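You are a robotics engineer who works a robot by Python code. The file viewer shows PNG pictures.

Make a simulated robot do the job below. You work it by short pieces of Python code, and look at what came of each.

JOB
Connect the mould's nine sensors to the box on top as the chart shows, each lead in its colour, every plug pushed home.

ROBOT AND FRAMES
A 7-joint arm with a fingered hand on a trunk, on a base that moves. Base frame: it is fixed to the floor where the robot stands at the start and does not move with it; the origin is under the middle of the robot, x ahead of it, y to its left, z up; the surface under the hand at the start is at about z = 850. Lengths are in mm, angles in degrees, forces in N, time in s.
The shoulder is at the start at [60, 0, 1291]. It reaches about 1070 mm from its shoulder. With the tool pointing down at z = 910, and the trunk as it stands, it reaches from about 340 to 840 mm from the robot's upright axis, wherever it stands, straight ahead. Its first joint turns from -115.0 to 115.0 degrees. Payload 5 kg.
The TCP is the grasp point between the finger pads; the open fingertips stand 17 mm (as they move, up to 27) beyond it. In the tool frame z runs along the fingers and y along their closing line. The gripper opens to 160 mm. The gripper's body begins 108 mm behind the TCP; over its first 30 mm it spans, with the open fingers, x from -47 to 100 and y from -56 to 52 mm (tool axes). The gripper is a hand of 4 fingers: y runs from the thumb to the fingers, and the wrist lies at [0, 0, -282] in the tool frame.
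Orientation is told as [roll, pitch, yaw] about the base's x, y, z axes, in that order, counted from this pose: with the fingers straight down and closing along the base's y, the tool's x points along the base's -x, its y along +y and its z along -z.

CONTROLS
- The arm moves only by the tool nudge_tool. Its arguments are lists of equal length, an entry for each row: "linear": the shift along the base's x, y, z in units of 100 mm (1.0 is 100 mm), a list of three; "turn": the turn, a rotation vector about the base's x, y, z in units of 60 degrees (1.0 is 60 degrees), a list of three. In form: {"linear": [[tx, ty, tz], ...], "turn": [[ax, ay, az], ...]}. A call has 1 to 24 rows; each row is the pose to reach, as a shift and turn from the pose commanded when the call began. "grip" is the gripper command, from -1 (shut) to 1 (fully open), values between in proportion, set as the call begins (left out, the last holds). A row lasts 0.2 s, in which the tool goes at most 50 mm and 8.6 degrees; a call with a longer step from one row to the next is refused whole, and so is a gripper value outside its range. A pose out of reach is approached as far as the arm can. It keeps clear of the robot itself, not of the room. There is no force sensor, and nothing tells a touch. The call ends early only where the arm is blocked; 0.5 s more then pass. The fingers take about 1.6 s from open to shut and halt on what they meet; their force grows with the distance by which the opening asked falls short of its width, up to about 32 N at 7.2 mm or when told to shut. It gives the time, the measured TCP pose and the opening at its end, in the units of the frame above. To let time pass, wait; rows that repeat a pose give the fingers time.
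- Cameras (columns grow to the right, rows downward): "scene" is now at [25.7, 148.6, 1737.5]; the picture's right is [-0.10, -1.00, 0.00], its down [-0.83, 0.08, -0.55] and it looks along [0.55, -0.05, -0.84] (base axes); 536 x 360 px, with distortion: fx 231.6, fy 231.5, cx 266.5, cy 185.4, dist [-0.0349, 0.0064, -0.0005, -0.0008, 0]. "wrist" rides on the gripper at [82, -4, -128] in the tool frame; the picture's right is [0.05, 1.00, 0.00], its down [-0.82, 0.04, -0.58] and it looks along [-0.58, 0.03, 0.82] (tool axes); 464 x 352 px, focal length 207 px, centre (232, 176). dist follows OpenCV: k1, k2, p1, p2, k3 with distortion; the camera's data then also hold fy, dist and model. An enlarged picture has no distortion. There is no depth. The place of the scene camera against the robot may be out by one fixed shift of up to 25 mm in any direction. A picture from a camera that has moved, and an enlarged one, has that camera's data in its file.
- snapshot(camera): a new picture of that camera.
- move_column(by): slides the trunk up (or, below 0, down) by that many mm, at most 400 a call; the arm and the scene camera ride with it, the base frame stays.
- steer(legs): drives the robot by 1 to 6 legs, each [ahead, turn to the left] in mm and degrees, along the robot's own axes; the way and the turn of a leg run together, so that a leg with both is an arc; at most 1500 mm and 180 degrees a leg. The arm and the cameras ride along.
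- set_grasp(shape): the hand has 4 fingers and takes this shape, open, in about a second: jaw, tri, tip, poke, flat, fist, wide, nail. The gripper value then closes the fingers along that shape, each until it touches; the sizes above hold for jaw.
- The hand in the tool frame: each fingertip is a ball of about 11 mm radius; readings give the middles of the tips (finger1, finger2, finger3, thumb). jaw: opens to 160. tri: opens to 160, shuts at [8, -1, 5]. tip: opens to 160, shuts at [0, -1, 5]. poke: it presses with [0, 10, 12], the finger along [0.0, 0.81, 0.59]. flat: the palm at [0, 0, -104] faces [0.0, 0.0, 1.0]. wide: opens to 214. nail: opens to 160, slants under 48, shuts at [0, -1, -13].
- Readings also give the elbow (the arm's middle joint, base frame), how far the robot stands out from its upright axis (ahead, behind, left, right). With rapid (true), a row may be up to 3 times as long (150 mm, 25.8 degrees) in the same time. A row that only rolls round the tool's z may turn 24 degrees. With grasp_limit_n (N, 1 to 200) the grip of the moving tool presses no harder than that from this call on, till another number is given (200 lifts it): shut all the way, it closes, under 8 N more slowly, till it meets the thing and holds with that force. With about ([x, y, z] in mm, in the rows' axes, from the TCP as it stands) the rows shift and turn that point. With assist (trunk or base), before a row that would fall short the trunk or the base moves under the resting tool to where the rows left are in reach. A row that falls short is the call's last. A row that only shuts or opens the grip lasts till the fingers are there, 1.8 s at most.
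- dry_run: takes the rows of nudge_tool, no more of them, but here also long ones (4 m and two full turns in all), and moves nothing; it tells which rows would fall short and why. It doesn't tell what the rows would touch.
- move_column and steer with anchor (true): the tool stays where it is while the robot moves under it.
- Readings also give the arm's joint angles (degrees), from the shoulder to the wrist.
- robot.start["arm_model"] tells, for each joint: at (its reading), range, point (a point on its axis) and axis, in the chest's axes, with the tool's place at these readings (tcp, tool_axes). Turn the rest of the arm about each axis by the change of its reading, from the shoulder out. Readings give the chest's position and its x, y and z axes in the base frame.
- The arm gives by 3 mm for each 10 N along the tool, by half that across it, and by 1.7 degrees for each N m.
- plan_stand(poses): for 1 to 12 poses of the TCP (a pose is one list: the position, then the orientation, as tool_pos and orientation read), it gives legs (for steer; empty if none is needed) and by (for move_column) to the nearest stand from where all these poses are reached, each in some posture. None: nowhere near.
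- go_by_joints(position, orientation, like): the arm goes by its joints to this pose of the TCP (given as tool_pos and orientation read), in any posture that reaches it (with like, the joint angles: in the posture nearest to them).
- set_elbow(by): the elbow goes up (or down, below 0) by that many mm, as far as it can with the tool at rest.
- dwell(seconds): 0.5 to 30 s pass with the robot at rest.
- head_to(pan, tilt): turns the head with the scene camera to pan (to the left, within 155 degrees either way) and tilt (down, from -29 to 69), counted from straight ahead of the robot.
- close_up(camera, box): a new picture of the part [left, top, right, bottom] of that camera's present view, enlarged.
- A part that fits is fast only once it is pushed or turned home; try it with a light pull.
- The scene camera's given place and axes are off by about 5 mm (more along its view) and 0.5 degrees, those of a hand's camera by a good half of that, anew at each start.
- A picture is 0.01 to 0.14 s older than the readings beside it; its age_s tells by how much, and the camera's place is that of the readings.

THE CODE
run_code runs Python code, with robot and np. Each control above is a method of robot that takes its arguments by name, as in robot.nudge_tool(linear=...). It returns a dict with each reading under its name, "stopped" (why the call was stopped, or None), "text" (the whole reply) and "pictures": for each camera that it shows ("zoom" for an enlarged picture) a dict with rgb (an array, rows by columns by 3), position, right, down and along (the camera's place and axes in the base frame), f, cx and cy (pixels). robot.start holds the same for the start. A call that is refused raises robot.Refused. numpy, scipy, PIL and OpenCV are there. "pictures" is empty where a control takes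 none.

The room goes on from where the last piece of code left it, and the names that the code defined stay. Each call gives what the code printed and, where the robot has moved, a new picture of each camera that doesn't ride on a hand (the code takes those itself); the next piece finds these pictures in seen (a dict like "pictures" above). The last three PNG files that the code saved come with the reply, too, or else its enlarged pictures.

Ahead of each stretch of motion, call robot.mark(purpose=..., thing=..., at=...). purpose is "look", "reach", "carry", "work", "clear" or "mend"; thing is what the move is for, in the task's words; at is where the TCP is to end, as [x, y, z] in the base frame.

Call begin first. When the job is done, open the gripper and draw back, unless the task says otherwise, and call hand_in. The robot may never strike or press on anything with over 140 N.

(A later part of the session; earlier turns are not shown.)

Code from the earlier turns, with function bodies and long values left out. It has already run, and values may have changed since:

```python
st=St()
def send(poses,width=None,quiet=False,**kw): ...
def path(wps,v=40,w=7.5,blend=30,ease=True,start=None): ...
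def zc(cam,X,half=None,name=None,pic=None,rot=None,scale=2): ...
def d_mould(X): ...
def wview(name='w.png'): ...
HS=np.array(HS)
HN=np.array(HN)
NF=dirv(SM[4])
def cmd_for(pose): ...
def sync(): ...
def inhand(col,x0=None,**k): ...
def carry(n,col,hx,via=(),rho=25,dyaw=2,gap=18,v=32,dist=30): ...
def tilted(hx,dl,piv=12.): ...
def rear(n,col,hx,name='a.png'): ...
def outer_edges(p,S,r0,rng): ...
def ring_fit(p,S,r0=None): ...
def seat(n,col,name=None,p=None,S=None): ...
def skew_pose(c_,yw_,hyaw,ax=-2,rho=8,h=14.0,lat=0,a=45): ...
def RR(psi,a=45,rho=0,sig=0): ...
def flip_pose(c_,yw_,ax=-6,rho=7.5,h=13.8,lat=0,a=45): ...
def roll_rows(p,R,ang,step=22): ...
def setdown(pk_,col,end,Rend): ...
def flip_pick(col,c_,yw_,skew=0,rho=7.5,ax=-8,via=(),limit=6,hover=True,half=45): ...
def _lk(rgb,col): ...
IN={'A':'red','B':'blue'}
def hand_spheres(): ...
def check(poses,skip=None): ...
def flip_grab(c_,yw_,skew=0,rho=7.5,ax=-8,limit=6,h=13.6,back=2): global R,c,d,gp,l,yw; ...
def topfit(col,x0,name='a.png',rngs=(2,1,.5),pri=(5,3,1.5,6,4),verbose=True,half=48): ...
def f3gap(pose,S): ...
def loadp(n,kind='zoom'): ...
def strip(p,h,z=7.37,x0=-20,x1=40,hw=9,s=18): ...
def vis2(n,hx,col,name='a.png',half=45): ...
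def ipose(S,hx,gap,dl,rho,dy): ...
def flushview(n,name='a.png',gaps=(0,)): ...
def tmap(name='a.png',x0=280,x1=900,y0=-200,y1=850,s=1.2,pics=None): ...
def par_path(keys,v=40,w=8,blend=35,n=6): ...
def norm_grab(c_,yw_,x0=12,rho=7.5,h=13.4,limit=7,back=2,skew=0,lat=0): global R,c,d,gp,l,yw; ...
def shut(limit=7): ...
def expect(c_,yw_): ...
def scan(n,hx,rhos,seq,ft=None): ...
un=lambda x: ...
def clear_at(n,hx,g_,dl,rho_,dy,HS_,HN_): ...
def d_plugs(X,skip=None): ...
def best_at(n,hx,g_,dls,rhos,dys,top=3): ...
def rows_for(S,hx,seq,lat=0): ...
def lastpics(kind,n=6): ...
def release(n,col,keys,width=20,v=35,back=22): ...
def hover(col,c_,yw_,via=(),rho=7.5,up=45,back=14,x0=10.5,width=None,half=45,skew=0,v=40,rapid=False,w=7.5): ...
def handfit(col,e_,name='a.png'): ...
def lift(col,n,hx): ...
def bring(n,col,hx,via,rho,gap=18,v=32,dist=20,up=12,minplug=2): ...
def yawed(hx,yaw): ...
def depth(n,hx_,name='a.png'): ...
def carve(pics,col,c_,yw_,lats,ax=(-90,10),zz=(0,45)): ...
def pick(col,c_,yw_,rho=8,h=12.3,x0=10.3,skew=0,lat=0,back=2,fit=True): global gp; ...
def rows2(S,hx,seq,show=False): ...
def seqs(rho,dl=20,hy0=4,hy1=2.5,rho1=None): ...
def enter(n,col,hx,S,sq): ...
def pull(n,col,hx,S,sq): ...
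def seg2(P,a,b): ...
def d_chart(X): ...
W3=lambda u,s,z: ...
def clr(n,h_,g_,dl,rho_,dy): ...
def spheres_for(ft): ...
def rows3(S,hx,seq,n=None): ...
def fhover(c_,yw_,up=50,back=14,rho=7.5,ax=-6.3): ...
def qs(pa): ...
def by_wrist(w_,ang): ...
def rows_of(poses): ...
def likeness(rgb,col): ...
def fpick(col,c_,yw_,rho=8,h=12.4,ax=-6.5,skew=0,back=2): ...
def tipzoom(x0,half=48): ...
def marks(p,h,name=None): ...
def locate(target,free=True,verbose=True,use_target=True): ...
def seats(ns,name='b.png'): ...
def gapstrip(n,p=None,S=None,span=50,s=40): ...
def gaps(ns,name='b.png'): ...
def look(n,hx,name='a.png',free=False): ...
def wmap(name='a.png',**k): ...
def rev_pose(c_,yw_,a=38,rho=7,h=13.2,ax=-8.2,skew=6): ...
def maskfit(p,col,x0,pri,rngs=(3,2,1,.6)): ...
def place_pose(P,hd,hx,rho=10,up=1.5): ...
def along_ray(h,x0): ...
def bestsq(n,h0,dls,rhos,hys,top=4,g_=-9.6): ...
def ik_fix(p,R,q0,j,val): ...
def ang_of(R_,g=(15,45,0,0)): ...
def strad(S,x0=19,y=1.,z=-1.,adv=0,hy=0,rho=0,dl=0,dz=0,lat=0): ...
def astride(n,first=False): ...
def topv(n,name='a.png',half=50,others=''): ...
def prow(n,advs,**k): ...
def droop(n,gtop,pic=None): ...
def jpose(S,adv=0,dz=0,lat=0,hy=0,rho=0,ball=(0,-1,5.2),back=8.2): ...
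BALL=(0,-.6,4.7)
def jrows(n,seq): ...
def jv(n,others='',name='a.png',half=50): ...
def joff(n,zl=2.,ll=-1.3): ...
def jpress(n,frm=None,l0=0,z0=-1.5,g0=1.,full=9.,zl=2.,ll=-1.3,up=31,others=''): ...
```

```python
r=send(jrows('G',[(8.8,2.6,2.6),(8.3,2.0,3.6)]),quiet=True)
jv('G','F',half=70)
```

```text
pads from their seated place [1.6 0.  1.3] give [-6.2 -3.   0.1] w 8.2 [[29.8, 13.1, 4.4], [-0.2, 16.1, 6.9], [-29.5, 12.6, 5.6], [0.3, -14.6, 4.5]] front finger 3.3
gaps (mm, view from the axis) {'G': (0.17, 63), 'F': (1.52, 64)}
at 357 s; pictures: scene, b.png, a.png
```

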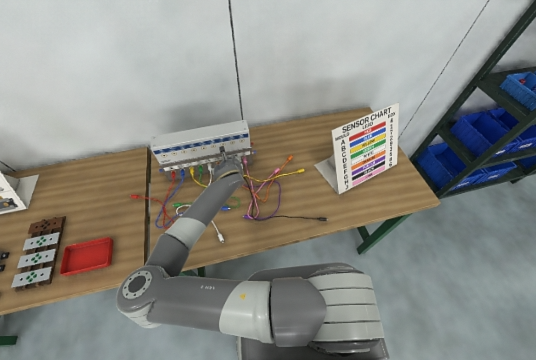

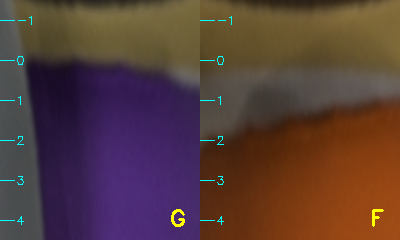

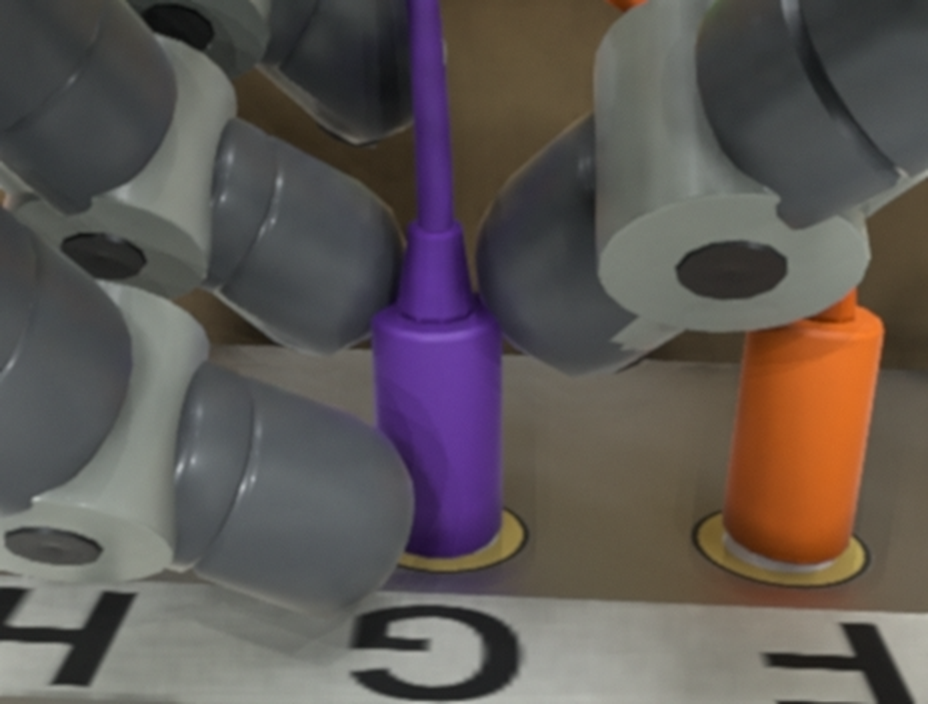

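```python
robot.mark(purpose='clear',thing='purple plug in socket G',at=list(map(float,jrows('G',[(-6,31,0)])[0][0])))
r=send(jrows('G',[(3,1.5,1.2),(-3,1,-.5)]),quiet=True)
robot.mark(purpose='reach',thing='orange plug in socket F, to press it home',at=list(map(float,jrows('F',[(-4,-3,0)])[0][0])))
pre=jrows('G',[(-4,2,-1.5),(-5,10,-2)])
r=send(pre+path([jrows('G',[(-7,32,-1)])[0],jrows('F',[(-7,32,0)])[0]],start=pre[-1],v=22,blend=10),quiet=True,width=19)
jv('F','CDEGHJ',half=100); wview();
```

```text
pads from their seated place [-7.6 -0.3 32.5] give [-0.2 -0.7  0.3] w 19.7 [[29.8, 19.7, 6.4], [0.1, 19.9, 6.0], [-30.1, 19.8, 5.7], [0.8, -21.9, 4.4]] front finger 10.9
gaps (mm, view from the axis) {'F': (1.42, 65), 'C': (0.72, 69), 'D': (0.27, 67), 'E': (0.6, 65), 'G': (1.4, 66), 'H': (0.1, 67), 'J': (0.5, 69)}
at 360 s; pictures: scene, b.png, a.png, w.png
```

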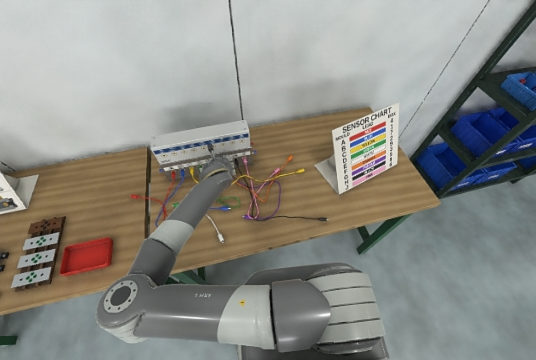

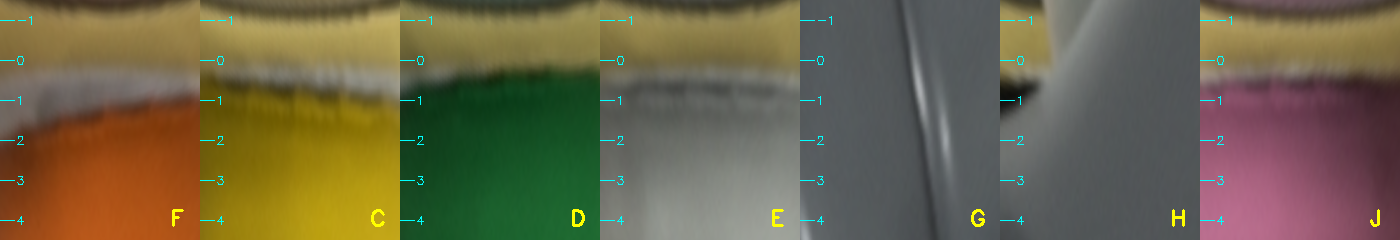

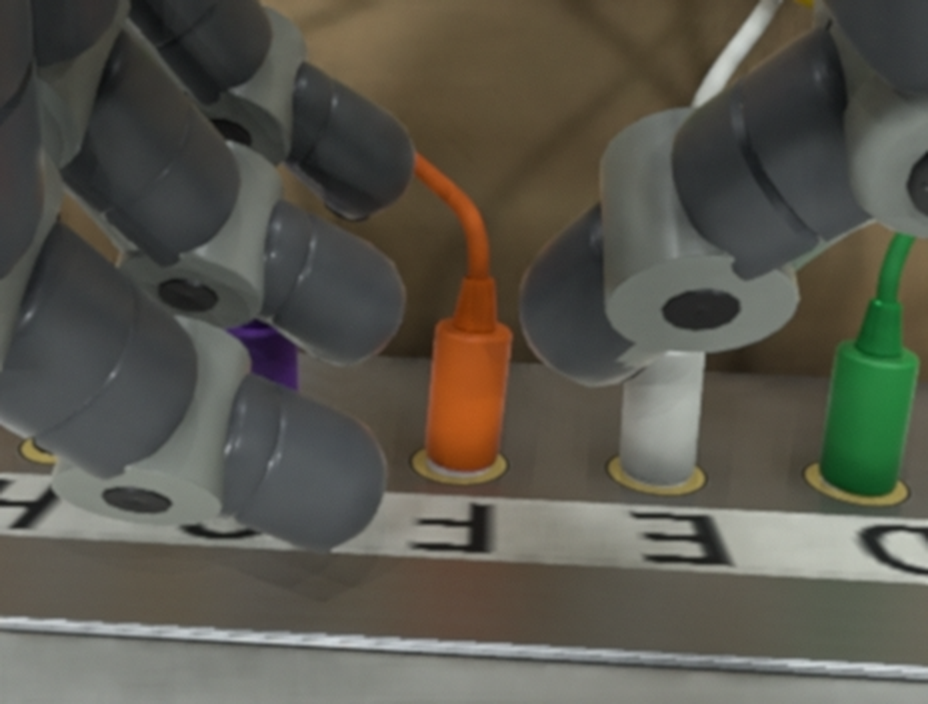

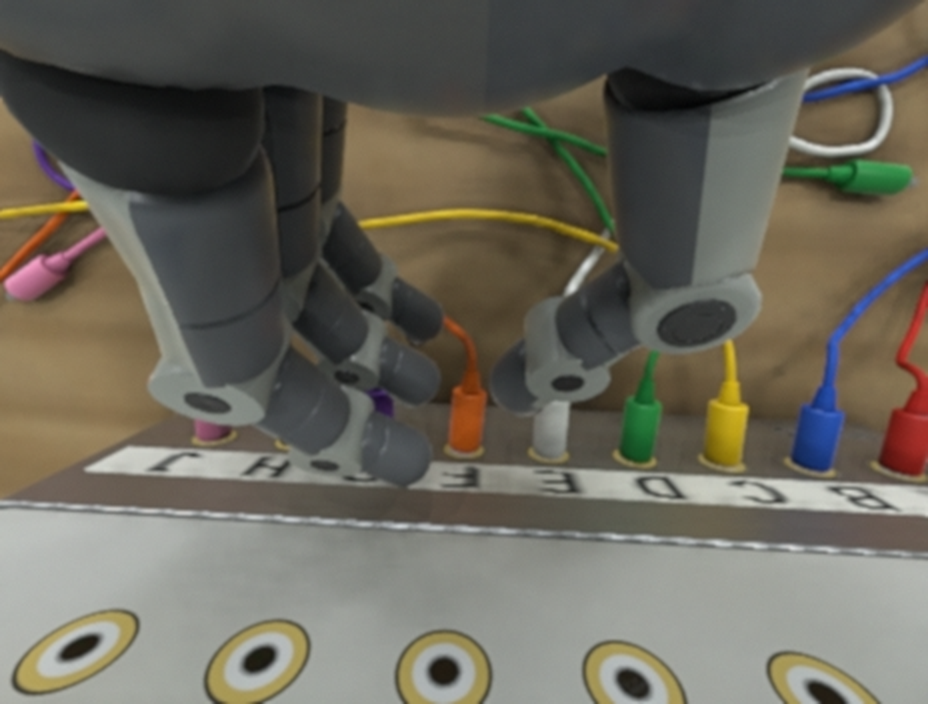

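```python
S=locate('F'); SS={k:v.copy() for k,v in st.SS.items()}; sync()
r=send(jrows('F',[(-5,26,-2.5),(-4,15,-3.5),(-3.5,5,-3.5)]),quiet=True,width=24)
r=send(jrows('F',[(-3.5,4,-1.5),(-3.5,2.5,1),(-3.5,-.5,2),(-3.5,-2.5,2)]),quiet=True,width=8)
jv('F','E',half=70)
```

```text
socket F shift [0.77, 0.51, -0.5, 0.0, -0.13, -0.02] sd [0.03, 0.02, 0.05] {'A': (16, [-1.4, 1.4]), 'C': (38, [-0.6, 1.1]), 'D': (32, [-0.2, 1.0]), 'E': (48, [0.2, 1.1]), '5': (32, [0.4, 0.0]), 'F': (48, [0.6, 1.0]), '6': (36, [0.6, 0.0]), '7': (48, [0.8, -0.0]), 'H': (17, [1.3, 1.0]), '8': (48, [1.0, -0.0]), 'J': (31, [1.6, 1.2])}
   pads from their seated place [-2.8  2.4 -2.2] give [-0.4  0.3  1.4] w 9.3 [[29.8, 15.0, 6.4], [-0.1, 14.6, 6.3], [-30.3, 15.2, 6.4], [-0.6, -16.6, 4.0]] front finger 6.1
gaps (mm, view from the axis) {'F': (1.82, 62), 'E': (0.75, 62)}
at 362 s; pictures: scene, b.png, a.png
```

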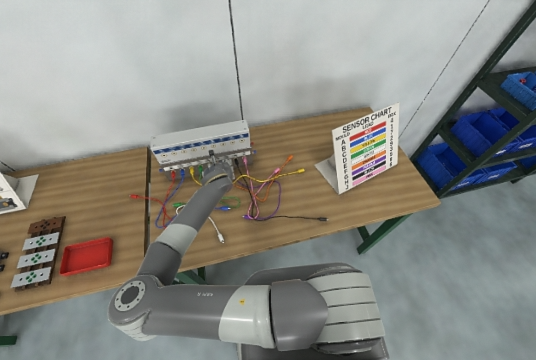

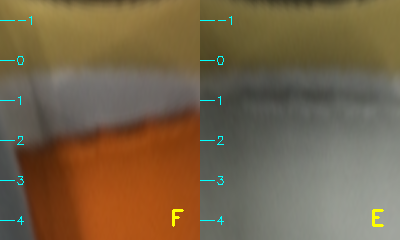

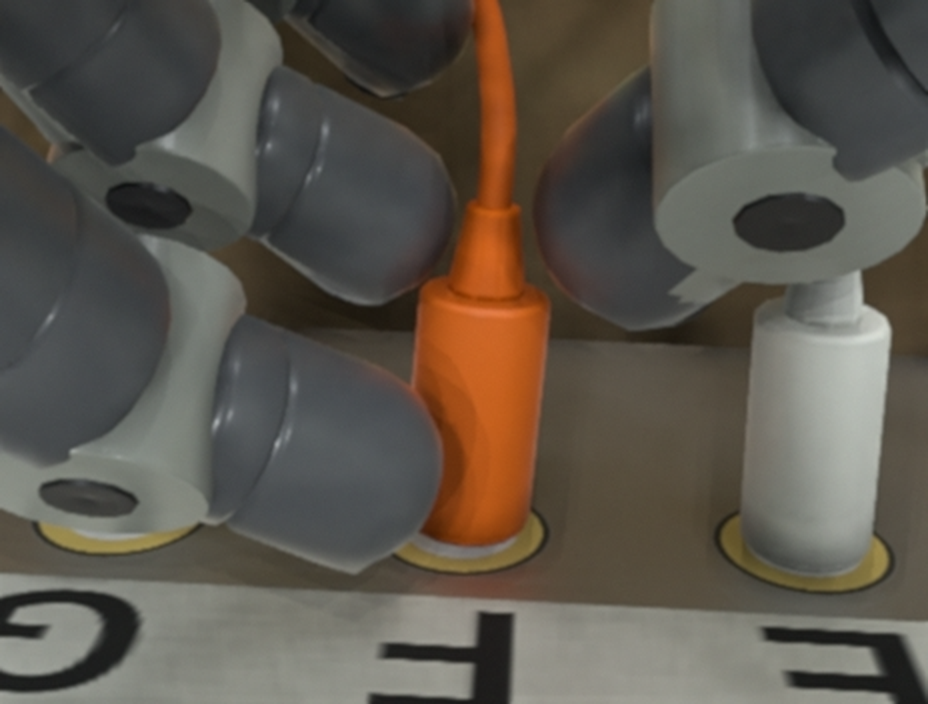

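```python
robot.mark(purpose='work',thing='press orange plug home in socket F',at=list(map(float,jrows('F',[(0,0,0)])[0][0])))
r=send(jrows('F',[(-1.2,-3.3,1.8),(1.5,-2.6,1.),(4,-1.2,.3),(6.3,.2,0),(8.5,1.4,0)]),quiet=True)
jv('F','E',half=70)
```

```text
pads from their seated place [ 1.2 -0.2 -1.5] give [-8.   0.5 -2.4] w 8.7 [[30.4, 13.1, 5.2], [0.1, 14.0, 7.3], [-29.3, 14.0, 6.3], [-0.6, -16.6, 4.0]] front finger 2.5
gaps (mm, view from the axis) {'F': (1.5, 63), 'E': (0.9, 64)}
at 364 s; pictures: scene, b.png, a.png
```

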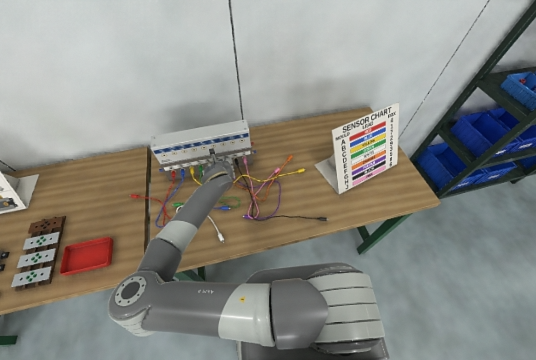

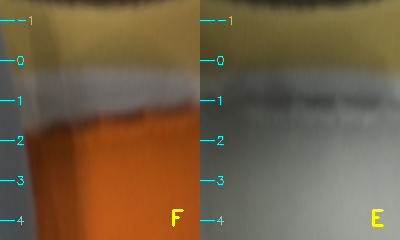

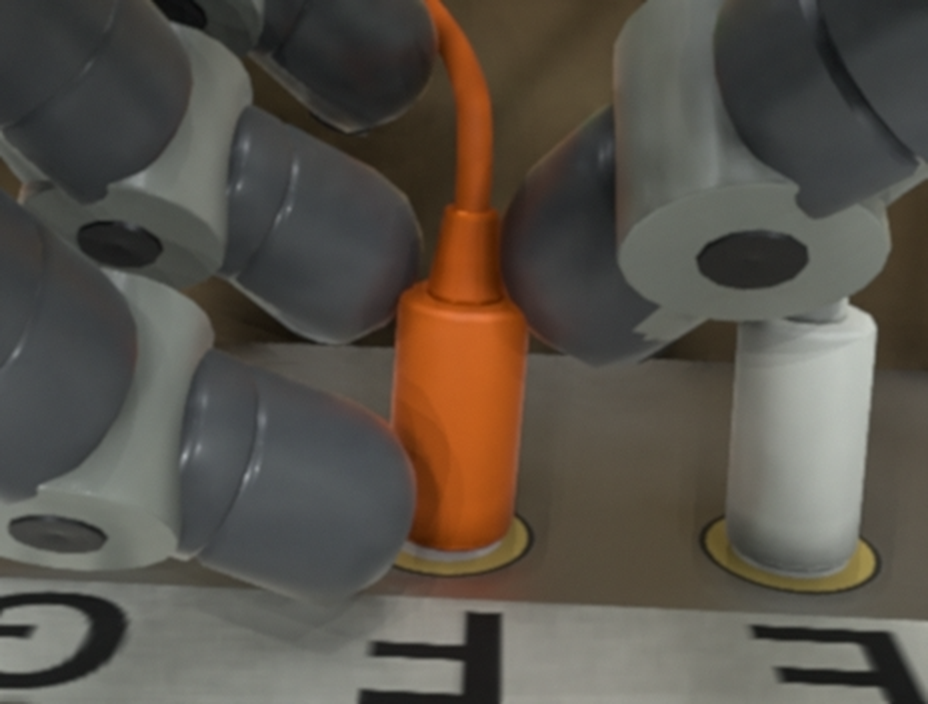

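```python
r=send(jrows('F',[(8.3,2.8,-.8),(8.3,4.2,-1.6)]),quiet=True)
jv('F','E',half=70)
```

```text
pads from their seated place [ 0.8 -1.3  1.2] give [-8.3  0.8 -2.2] w 7.0 [[29.4, 11.9, 6.4], [0.3, 14.4, 5.2], [-30.0, 15.0, 5.7], [0.5, -17.7, 5.2]] front finger 2.7
gaps (mm, view from the axis) {'F': (0.87, 63), 'E': (0.87, 64)}
at 365 s; pictures: scene, b.png, a.png
```

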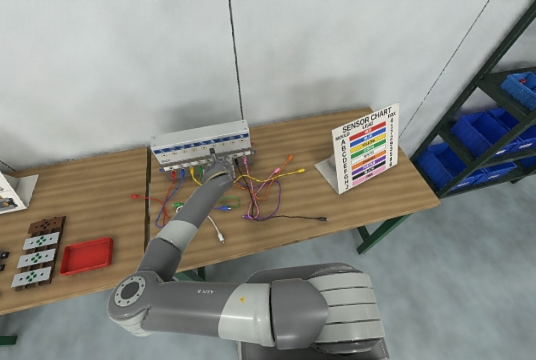

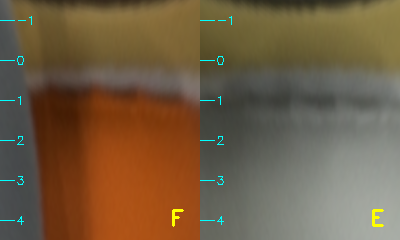

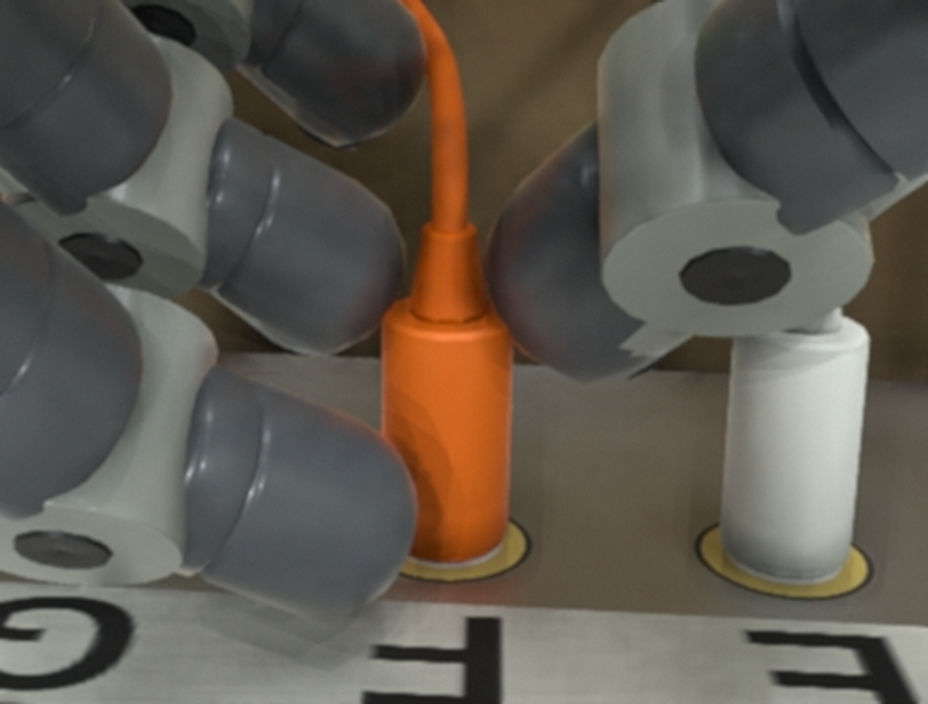

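```python
r=send(jrows('F',[(8.6,5.3,-1.2)]),quiet=True)
jv('F','',name=None)
robot.mark(purpose='clear',thing='orange plug in socket F',at=list(map(float,jrows('F',[(-20,60,20)])[0][0])))
r=send(jrows('F',[(3,3.3,-.8),(-3,2.5,-1.5)]),quiet=True)
pre=jrows('F',[(-4,4,-2),(-5,12,-2.5)])
r=send(pre+path([jrows('F',[(-7,32,-1)])[0],jrows('F',[(-40,62,10)])[0]],start=pre[-1],v=22,blend=10),quiet=True,width=19)
S=locate('E'); gaps('ABCDEFGHJ'); wview();
```

```text
pads from their seated place [ 1.  -0.8  2.4] give [-8.8  0.6 -2.3] w 7.7 [[30.3, 12.7, 4.5], [0.2, 14.2, 7.3], [-29.8, 13.9, 6.8], [-0.1, -16.2, 4.0]] front finger 3.2
gaps (mm, view from the axis) {'F': (0.65, 64)}
socket E shift [0.59, 1.1, -0.8, -0.04, -0.07, -0.02] sd [0.03, 0.02, 0.04] {'A': (30, [0.0, 0.3]), 'B': (28, [0.3, 0.2]), 'C': (36, [0.5, 0.2]), '3': (32, [0.8, -0.4]), 'D': (32, [0.8, 0.2]), '4': (38, [0.9, -0.4]), 'E': (45, [1.0, 0.2]), '5': (48, [1.1, -0.4]), 'F': (33, [1.2, 0.2]), '6': (48, [1.2, -0.3]), 'G': (14, [1.4, 0.2]), '7': (48, [1.4, -0.3]), 'H': (16, [1.6, 0.2]), '8': (48, [1.5, -0.3]), 'J': (30, [1.8, 0.4]), '9': (38, [1.7, -0.2])}
gaps (mm, view from the axis) {'A': (0.8, 67), 'B': (0.57, 65), 'C': (0.85, 64), 'D': (0.32, 62), 'E': (0.95, 61), 'F': (1.17, 61), 'G': (1.45, 62), 'H': (1.07, 63), 'J': (0.52, 65)}
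at 368 s; pictures: scene, b.png, w.png
```

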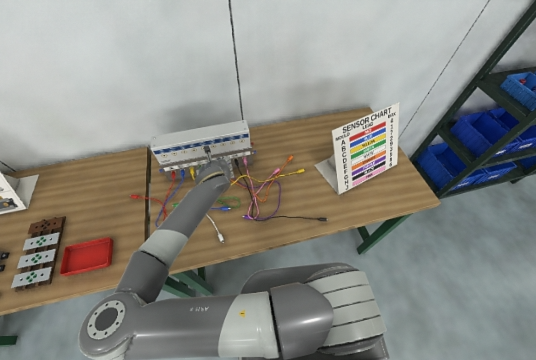

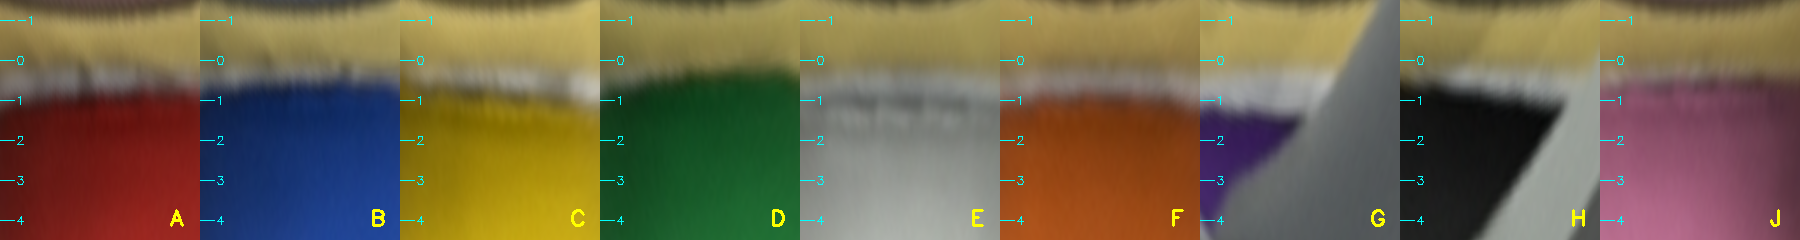

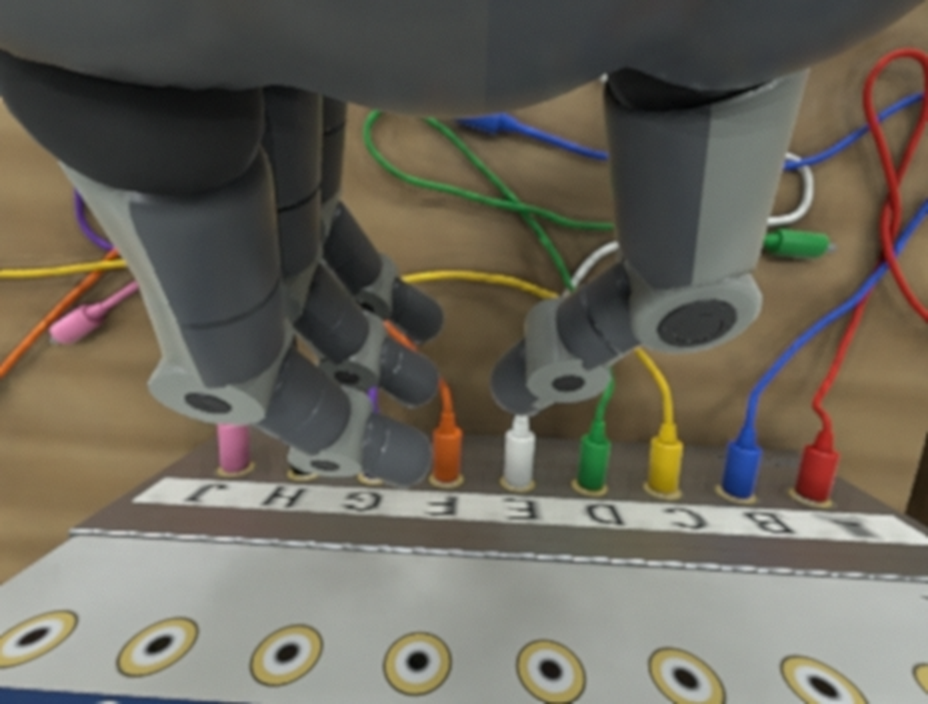

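```python
SS={k:v.copy() for k,v in st.SS.items()}; sync()
robot.mark(purpose='mend',thing='purple plug in socket G, press again with two fingertips',at=list(map(float,jrows('G',[(-4,-2,0)])[0][0])))
r=robot.set_grasp(shape='tip'); st.last=r; print(r['width'],r['fingertips'])
AJ=39
def jrows(n,seq,rho=0): return [cmd_for(jpose(SS[n],adv=a,dz=z,lat=l_,ball=BALL,back=8.3,rho=rho)) for a,z,l_ in seq]
g=jrows('G',[(-9,36,0)])[0]
pa=path([g],v=np.linalg.norm(g[0]-st.p)/8.5,w=2); b=check(pa)
X=g[0]+HS[:,:3]@g[1].T; print({k:round(float((d_mould(X)-HS[:,3])[HN==k].min()),1) for k in set(HN)})
g2=jrows('G',[(1,0,0)])[0]; X=g2[0]+HS[:,:3]@g2[1].T; print({k:round(float((d_mould(X)-HS[:,3])[HN==k].min()),1) for k in set(HN)})
```

```text
159.8 [[30.4, 123.5, -13.6], [0.3, 88.4, 7.0], [-30.0, 115.0, -7.6], [-0.3, -88.0, 6.4]]
clearance {'table': (78.9, 'f3', 9), 'mould': (21.1, 'f1', 9), 'chart': (290.7, 'f3', 9), 'plugs': (18.0, 'th', 9)} rows 10 | every row is in reach
{np.str_('f2'): 44.1, np.str_('f3'): 68.2, np.str_('th'): 43.4, np.str_('palm'): 82.9, np.str_('wrist'): 115.8, np.str_('f1'): 21.7, np.str_('cam'): 42.8}
{np.str_('f2'): 34.1, np.str_('f3'): 58.2, np.str_('th'): 33.4, np.str_('palm'): 72.9, np.str_('wrist'): 104.5, np.str_('f1'): 11.8, np.str_('cam'): 28.1}
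at 369 s; pictures: scene
```

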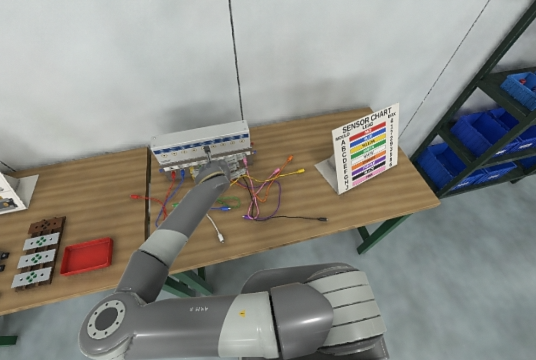

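```python
r=send(pa+jrows('G',[(-7,27,0),(-6,20,0)]),quiet=True,width=8); print(r['width'],r['fingertips'])
S=locate('G'); gaps('EFGHJ'); SS={k:v.copy() for k,v in st.SS.items()}; sync()
zc('wrist',S-NF*25,half=80,name='a.png'); wview();
```

```text
12.4 [[30.1, 121.2, -11.3], [-0.4, 9.3, 4.2], [-30.1, 123.8, -14.3], [-0.3, -19.4, 3.4]]
socket G shift [-0.35, 1.14, -0.21, -0.15, 0.06, 0.0] sd [0.04, 0.02, 0.09] {'C': (30, [2.0, -1.5]), 'D': (31, [1.8, -1.4]), 'E': (30, [1.6, -1.3]), 'F': (41, [1.3, -1.2]), 'G': (32, [1.1, -1.2]), 'H': (30, [0.9, -1.1]), '8': (30, [1.3, -0.3]), 'J': (34, [0.8, -0.7])}
gaps (mm, view from the axis) {'E': (0.77, 72), 'F': (1.0, 71), 'G': (1.17, 70), 'H': (0.75, 71), 'J': (0.52, 72)}
at 372 s; pictures: scene, b.png, a.png, w.png
```

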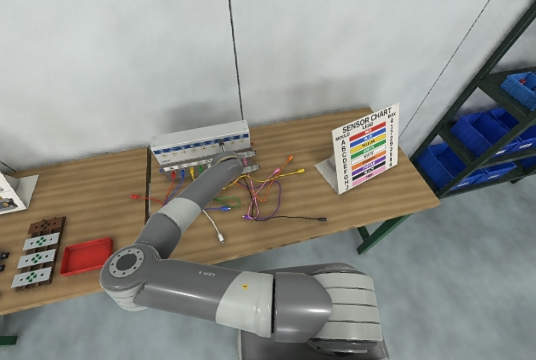

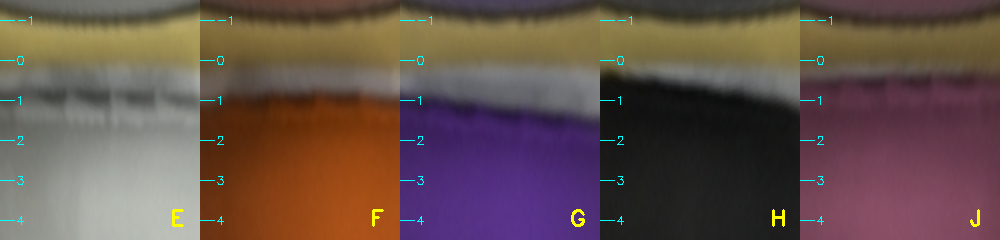

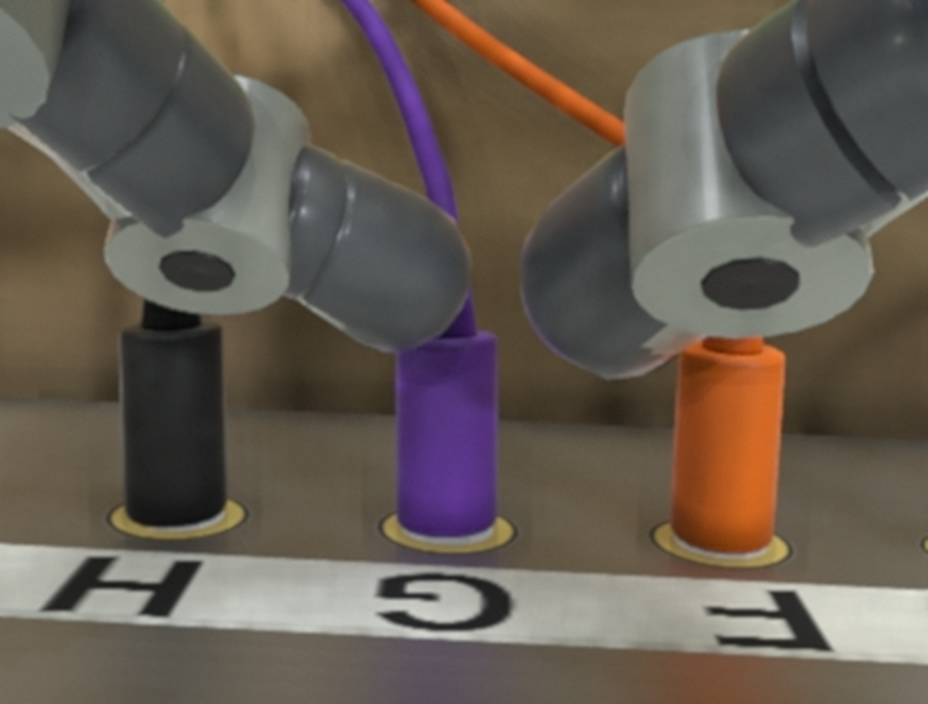

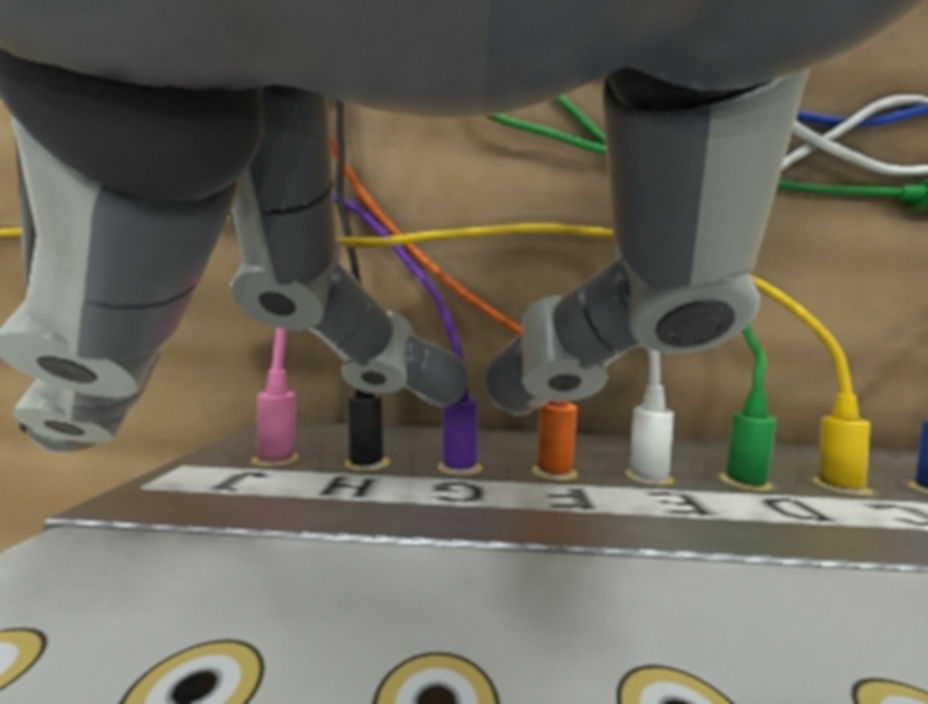

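```python
r=send(jrows('G',[(-5.7,18,-1),(-5.4,16,-1.3),(-5.2,14,-1.5)]),quiet=True); print(r['width'],r['fingertips'])
zc('wrist',S-NF*25,half=80,name='a.png');
```

```text
6.3 [[30.1, 122.2, -12.8], [0.0, 14.4, 5.7], [-29.8, 123.7, -15.0], [0.7, -16.5, 5.5]]
at 373 s; pictures: scene, a.png
```

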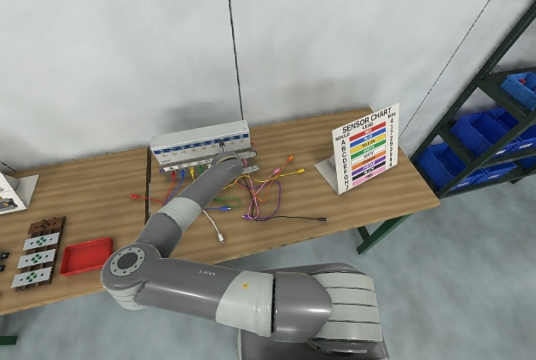

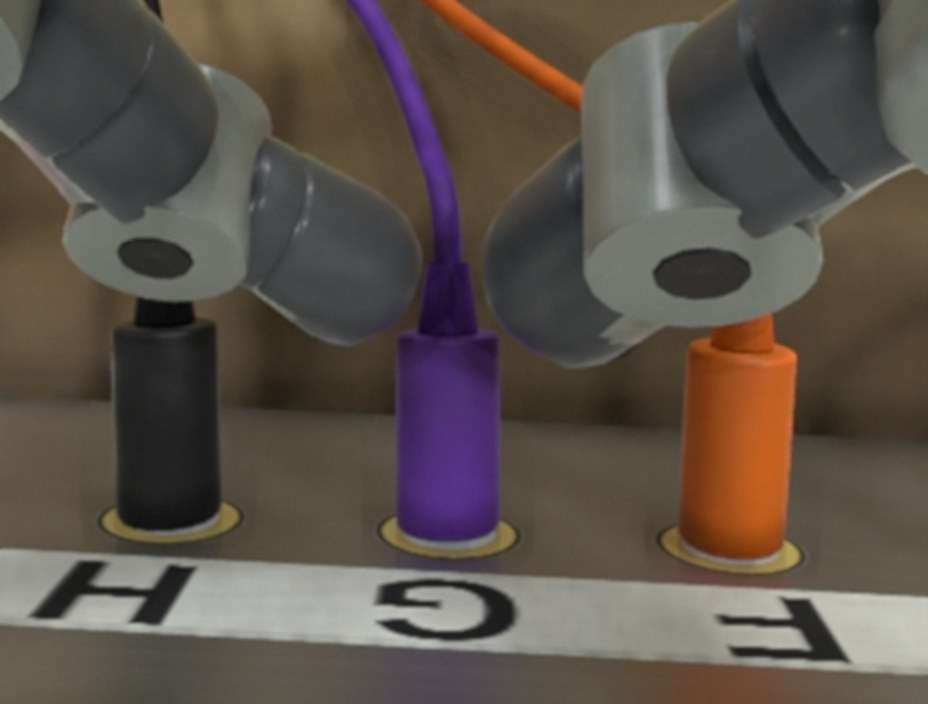

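```python
BALL=(0,-.6,5.2)
robot.mark(purpose='work',thing='press purple plug home in socket G',at=list(map(float,jrows('G',[(0,0,0)])[0][0])))
r=send(jrows('G',[(-4.5,5,-1.8),(-3.5,-1.5,-1.8),(-2.5,-3,-1.8),(-.3,-3,-1.4),(2,-2,-.6),(4.3,-.5,.2),(6.5,1,.7),(8.5,2,1)]),quiet=True)
jv('G','EFHJ',half=70)
```

```text
pads from their seated place [8.  1.  2.7] give [-0.2 -0.3  0.6] w 9.6 [[30.1, 122.2, -12.8], [0.2, 16.8, 6.8], [-29.6, 125.6, -15.2], [-0.7, -18.5, 4.0]] front finger 4.7
gaps (mm, view from the axis) {'G': (0.12, 73), 'E': (0.77, 75), 'F': (1.1, 73), 'H': (0.95, 74), 'J': (0.47, 75)}
at 375 s; pictures: scene, b.png, a.png
```

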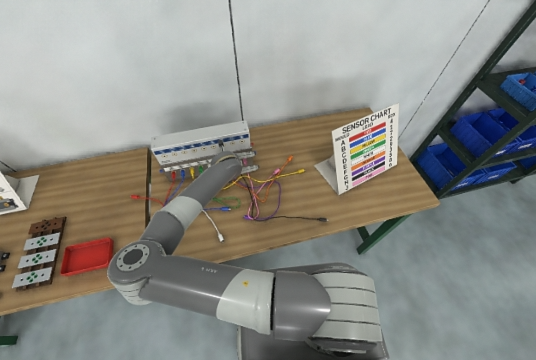

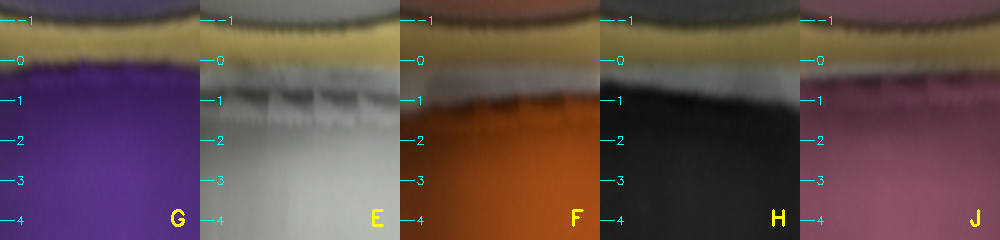

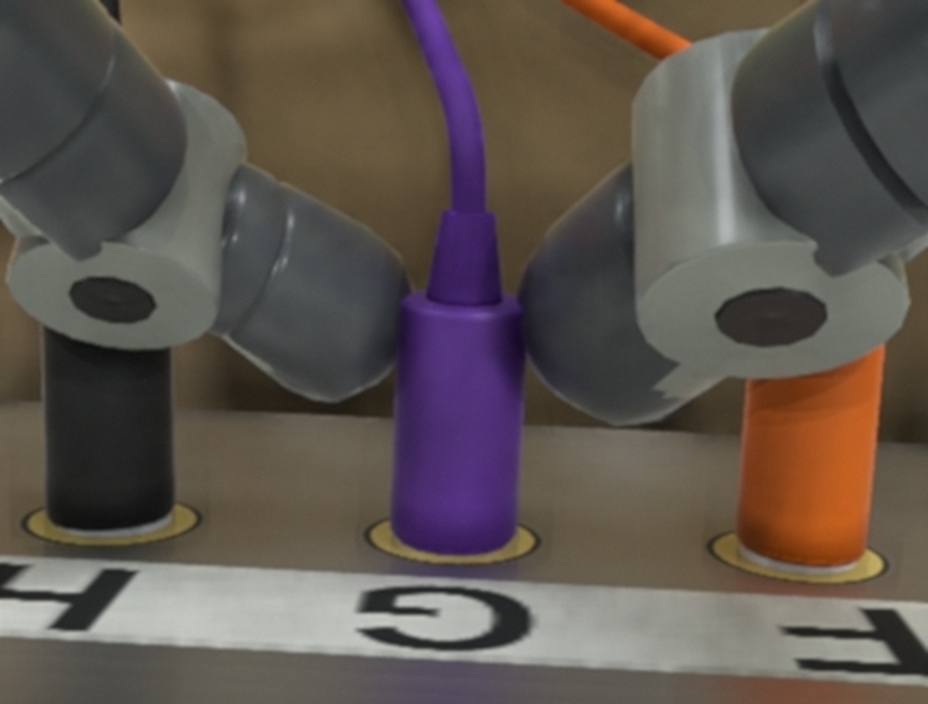

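```python
robot.mark(purpose='clear',thing='purple plug in socket G',at=list(map(float,jrows('G',[(-25,50,0)])[0][0])))
r=send(jrows('G',[(8.5,1,1)]),quiet=True,width=19)
r=send(jrows('G',[(7,4,1),(2,14,1),(-8,32,1),(-22,48,0)]),quiet=True)
S=locate('G'); gaps('ABCDEFGHJ'); SS={k:v.copy() for k,v in st.SS.items()}; sync()
zc('wrist',S-NF*15,half=80,name='a.png');
ps=robot.snapshot(camera='scene')['pictures']['scene']
tmap('c.png',280,860,-320,760,1.0)
```

```text
socket G shift [-0.69, -0.14, -0.57, -0.13, -0.05, -0.11] sd [0.03, 0.02, 0.06] {'B': (24, [0.5, -1.8]), 'C': (28, [0.5, -1.9]), 'D': (30, [0.5, -2.0]), 'E': (29, [0.3, -2.1]), '5': (36, [0.7, -1.5]), 'F': (27, [0.1, -2.2]), '6': (48, [0.4, -1.5]), 'G': (24, [-0.2, -2.4]), '7': (48, [0.1, -1.5]), 'H': (25, [-0.6, -2.5]), '8': (48, [-0.4, -1.5]), 'J': (27, [-0.9, -2.3]), '9': (48, [-0.9, -1.4])}
gaps (mm, view from the axis) {'B': (0.47, 74), 'C': (0.62, 73), 'D': (0.3, 71), 'E': (0.8, 70), 'F': (1.42, 69), 'G': (0.25, 69), 'H': (1.17, 69), 'J': (0.52, 70)}
at 377 s; pictures: scene, b.png, a.png, c.png
```

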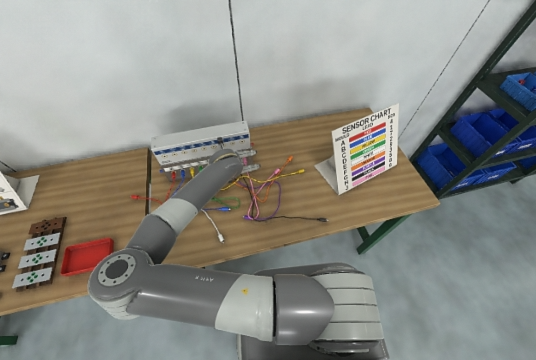

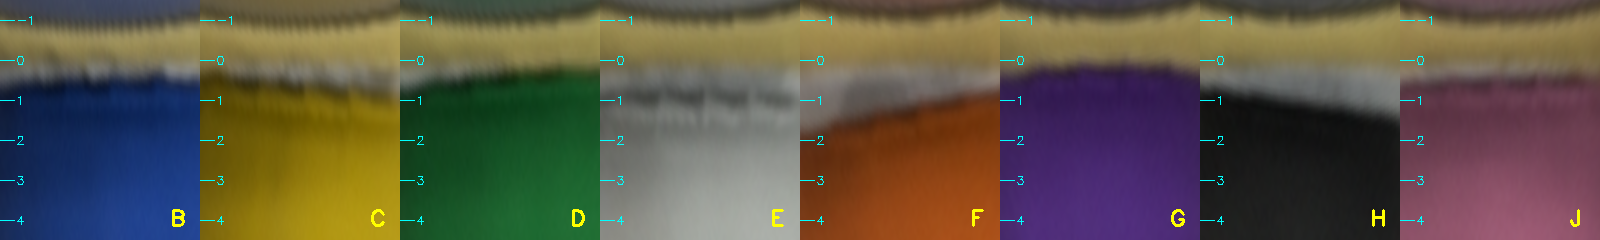

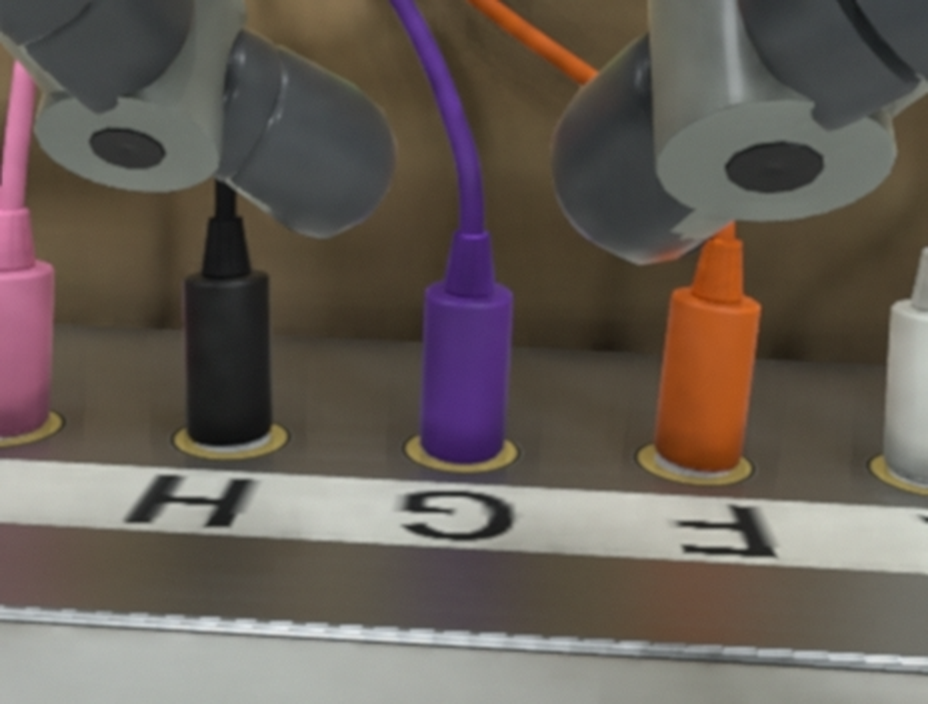

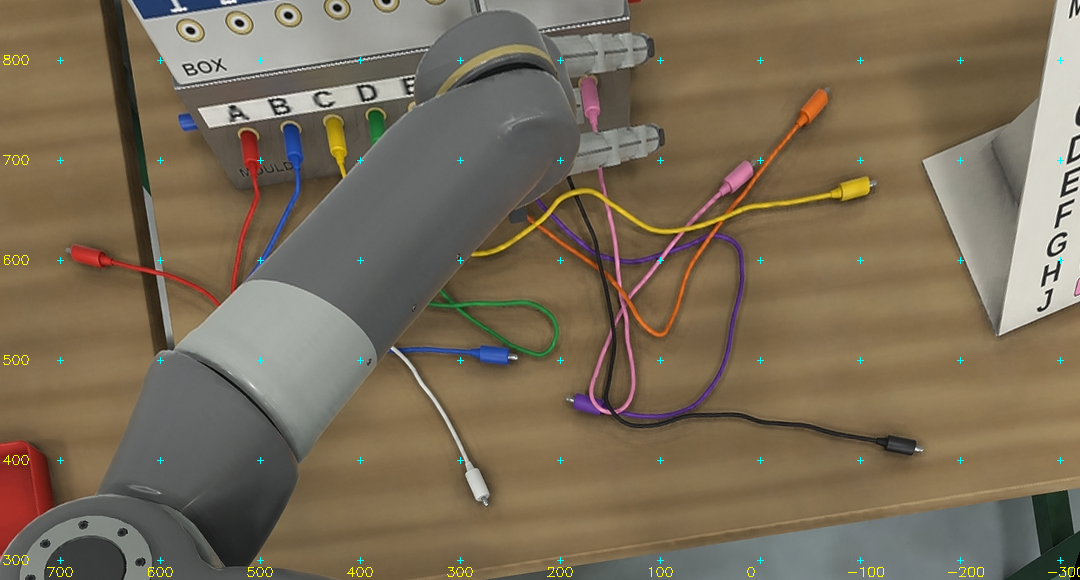

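```python
def tpress(n,l0,z0,frm=None,zl=1.2,ll=0,full=7.5,rho=0,others=''):
    J=lambda seq:jrows(n,seq,rho)
    robot.mark(purpose='reach',thing=f'{IN[n]} plug in socket {n}, to press it home',at=list(map(float,J([(-3,z0,l0)])[0][0])))
    wps=([jrows(frm,[(-7,27,0)])[0]] if frm else [])+J([(-6,26,l0),(-4,9,l0)])
    pa=path(wps,v=22,blend=10,ease=False)+J([(-3,z0+2.5,l0),(-2.6,z0,l0)]); b=check(pa,skip=n); assert b['ok'] and b['mould'][0]>3
    send(pa,quiet=True,width=10)
    robot.mark(purpose='work',thing=f'press {IN[n]} plug home in socket {n}',at=list(map(float,J([(0,0,0)])[0][0])))
    r=send(J([(-2.4,z0,l0),(-2,z0,l0),(-.6,z0,l0),(1.5,z0*.5,l0*.5),(3.7,zl*.3,ll*.5),(5.7,zl*.7,ll*.8),(full,zl,ll)]),quiet=True,width=5)
    jv(n,others,half=70)
tpress('H',-2.6,-1.8,others='FGJ')
```

```text
clearance {'table': (49.1, 'f3', 5), 'mould': (26.4, 'f2', 5), 'chart': (231.9, 'f3', 5), 'plugs': (-7.0, 'f2', 5)} rows 6 | every row is in reach
   pads from their seated place [ 0.8 -1.4  1.4] give [-6.   0.3 -0.2] w 5.0 [[30.2, 105.9, -0.9], [-0.6, 12.6, 6.9], [-30.1, 105.6, -0.8], [0.4, -14.2, 3.9]] front finger 4.2
gaps (mm, view from the axis) {'H': (0.17, 71), 'F': (1.4, 73), 'G': (0.27, 71), 'J': (0.6, 71)}
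at 381 s; pictures: scene, b.png, a.png
```

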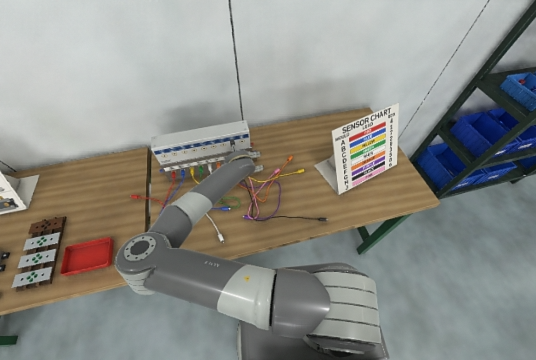

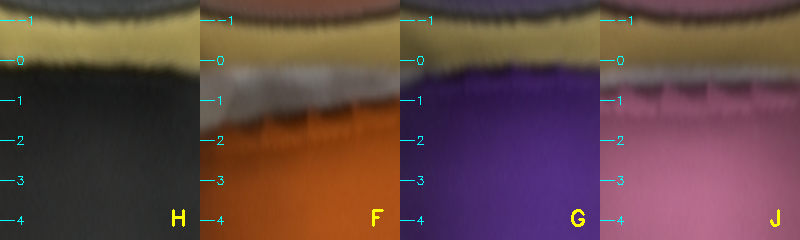

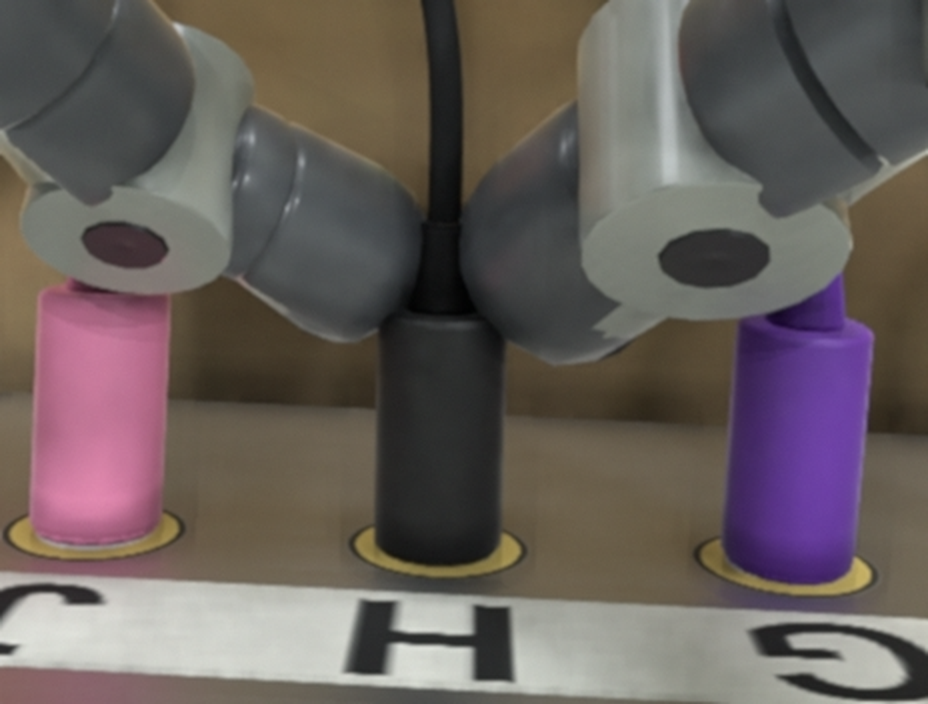

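```python
def toff(n,zl=1.2,rho=0):
    robot.mark(purpose='clear',thing=f'{IN[n]} plug in socket {n}',at=list(map(float,jrows(n,[(-7,27,0)])[0][0])))
    send(jrows(n,[(3.5,zl,0),(.5,zl,0),(-1,zl+.5,0),(-2.5,5,0),(-4.5,15,0)],rho),quiet=True,width=11)
toff('H')
tpress('F',2.6,-2.,frm='H',rho=9,others='DEGHJ')
```

```text
clearance {'table': (48.0, 'th', 7), 'mould': (17.8, 'f1', 7), 'chart': (244.1, 'f3', 0), 'plugs': (-5.9, 'th', 7)} rows 8 | every row is in reach
   pads from their seated place [ 0.9 -0.   0.8] give [-6.3  1.2 -0.4] w 6.1 [[29.4, 111.2, -2.9], [-0.1, 10.4, 5.3], [-29.4, 106.6, -1.4], [-0.2, -14.5, 2.6]] front finger 6.5
gaps (mm, view from the axis) {'F': (0.12, 70), 'D': (0.25, 71), 'E': (1.15, 70), 'G': (0.27, 72), 'H': (0.3, 74), 'J': (0.55, 75)}
at 387 s; pictures: scene, b.png, a.png
```

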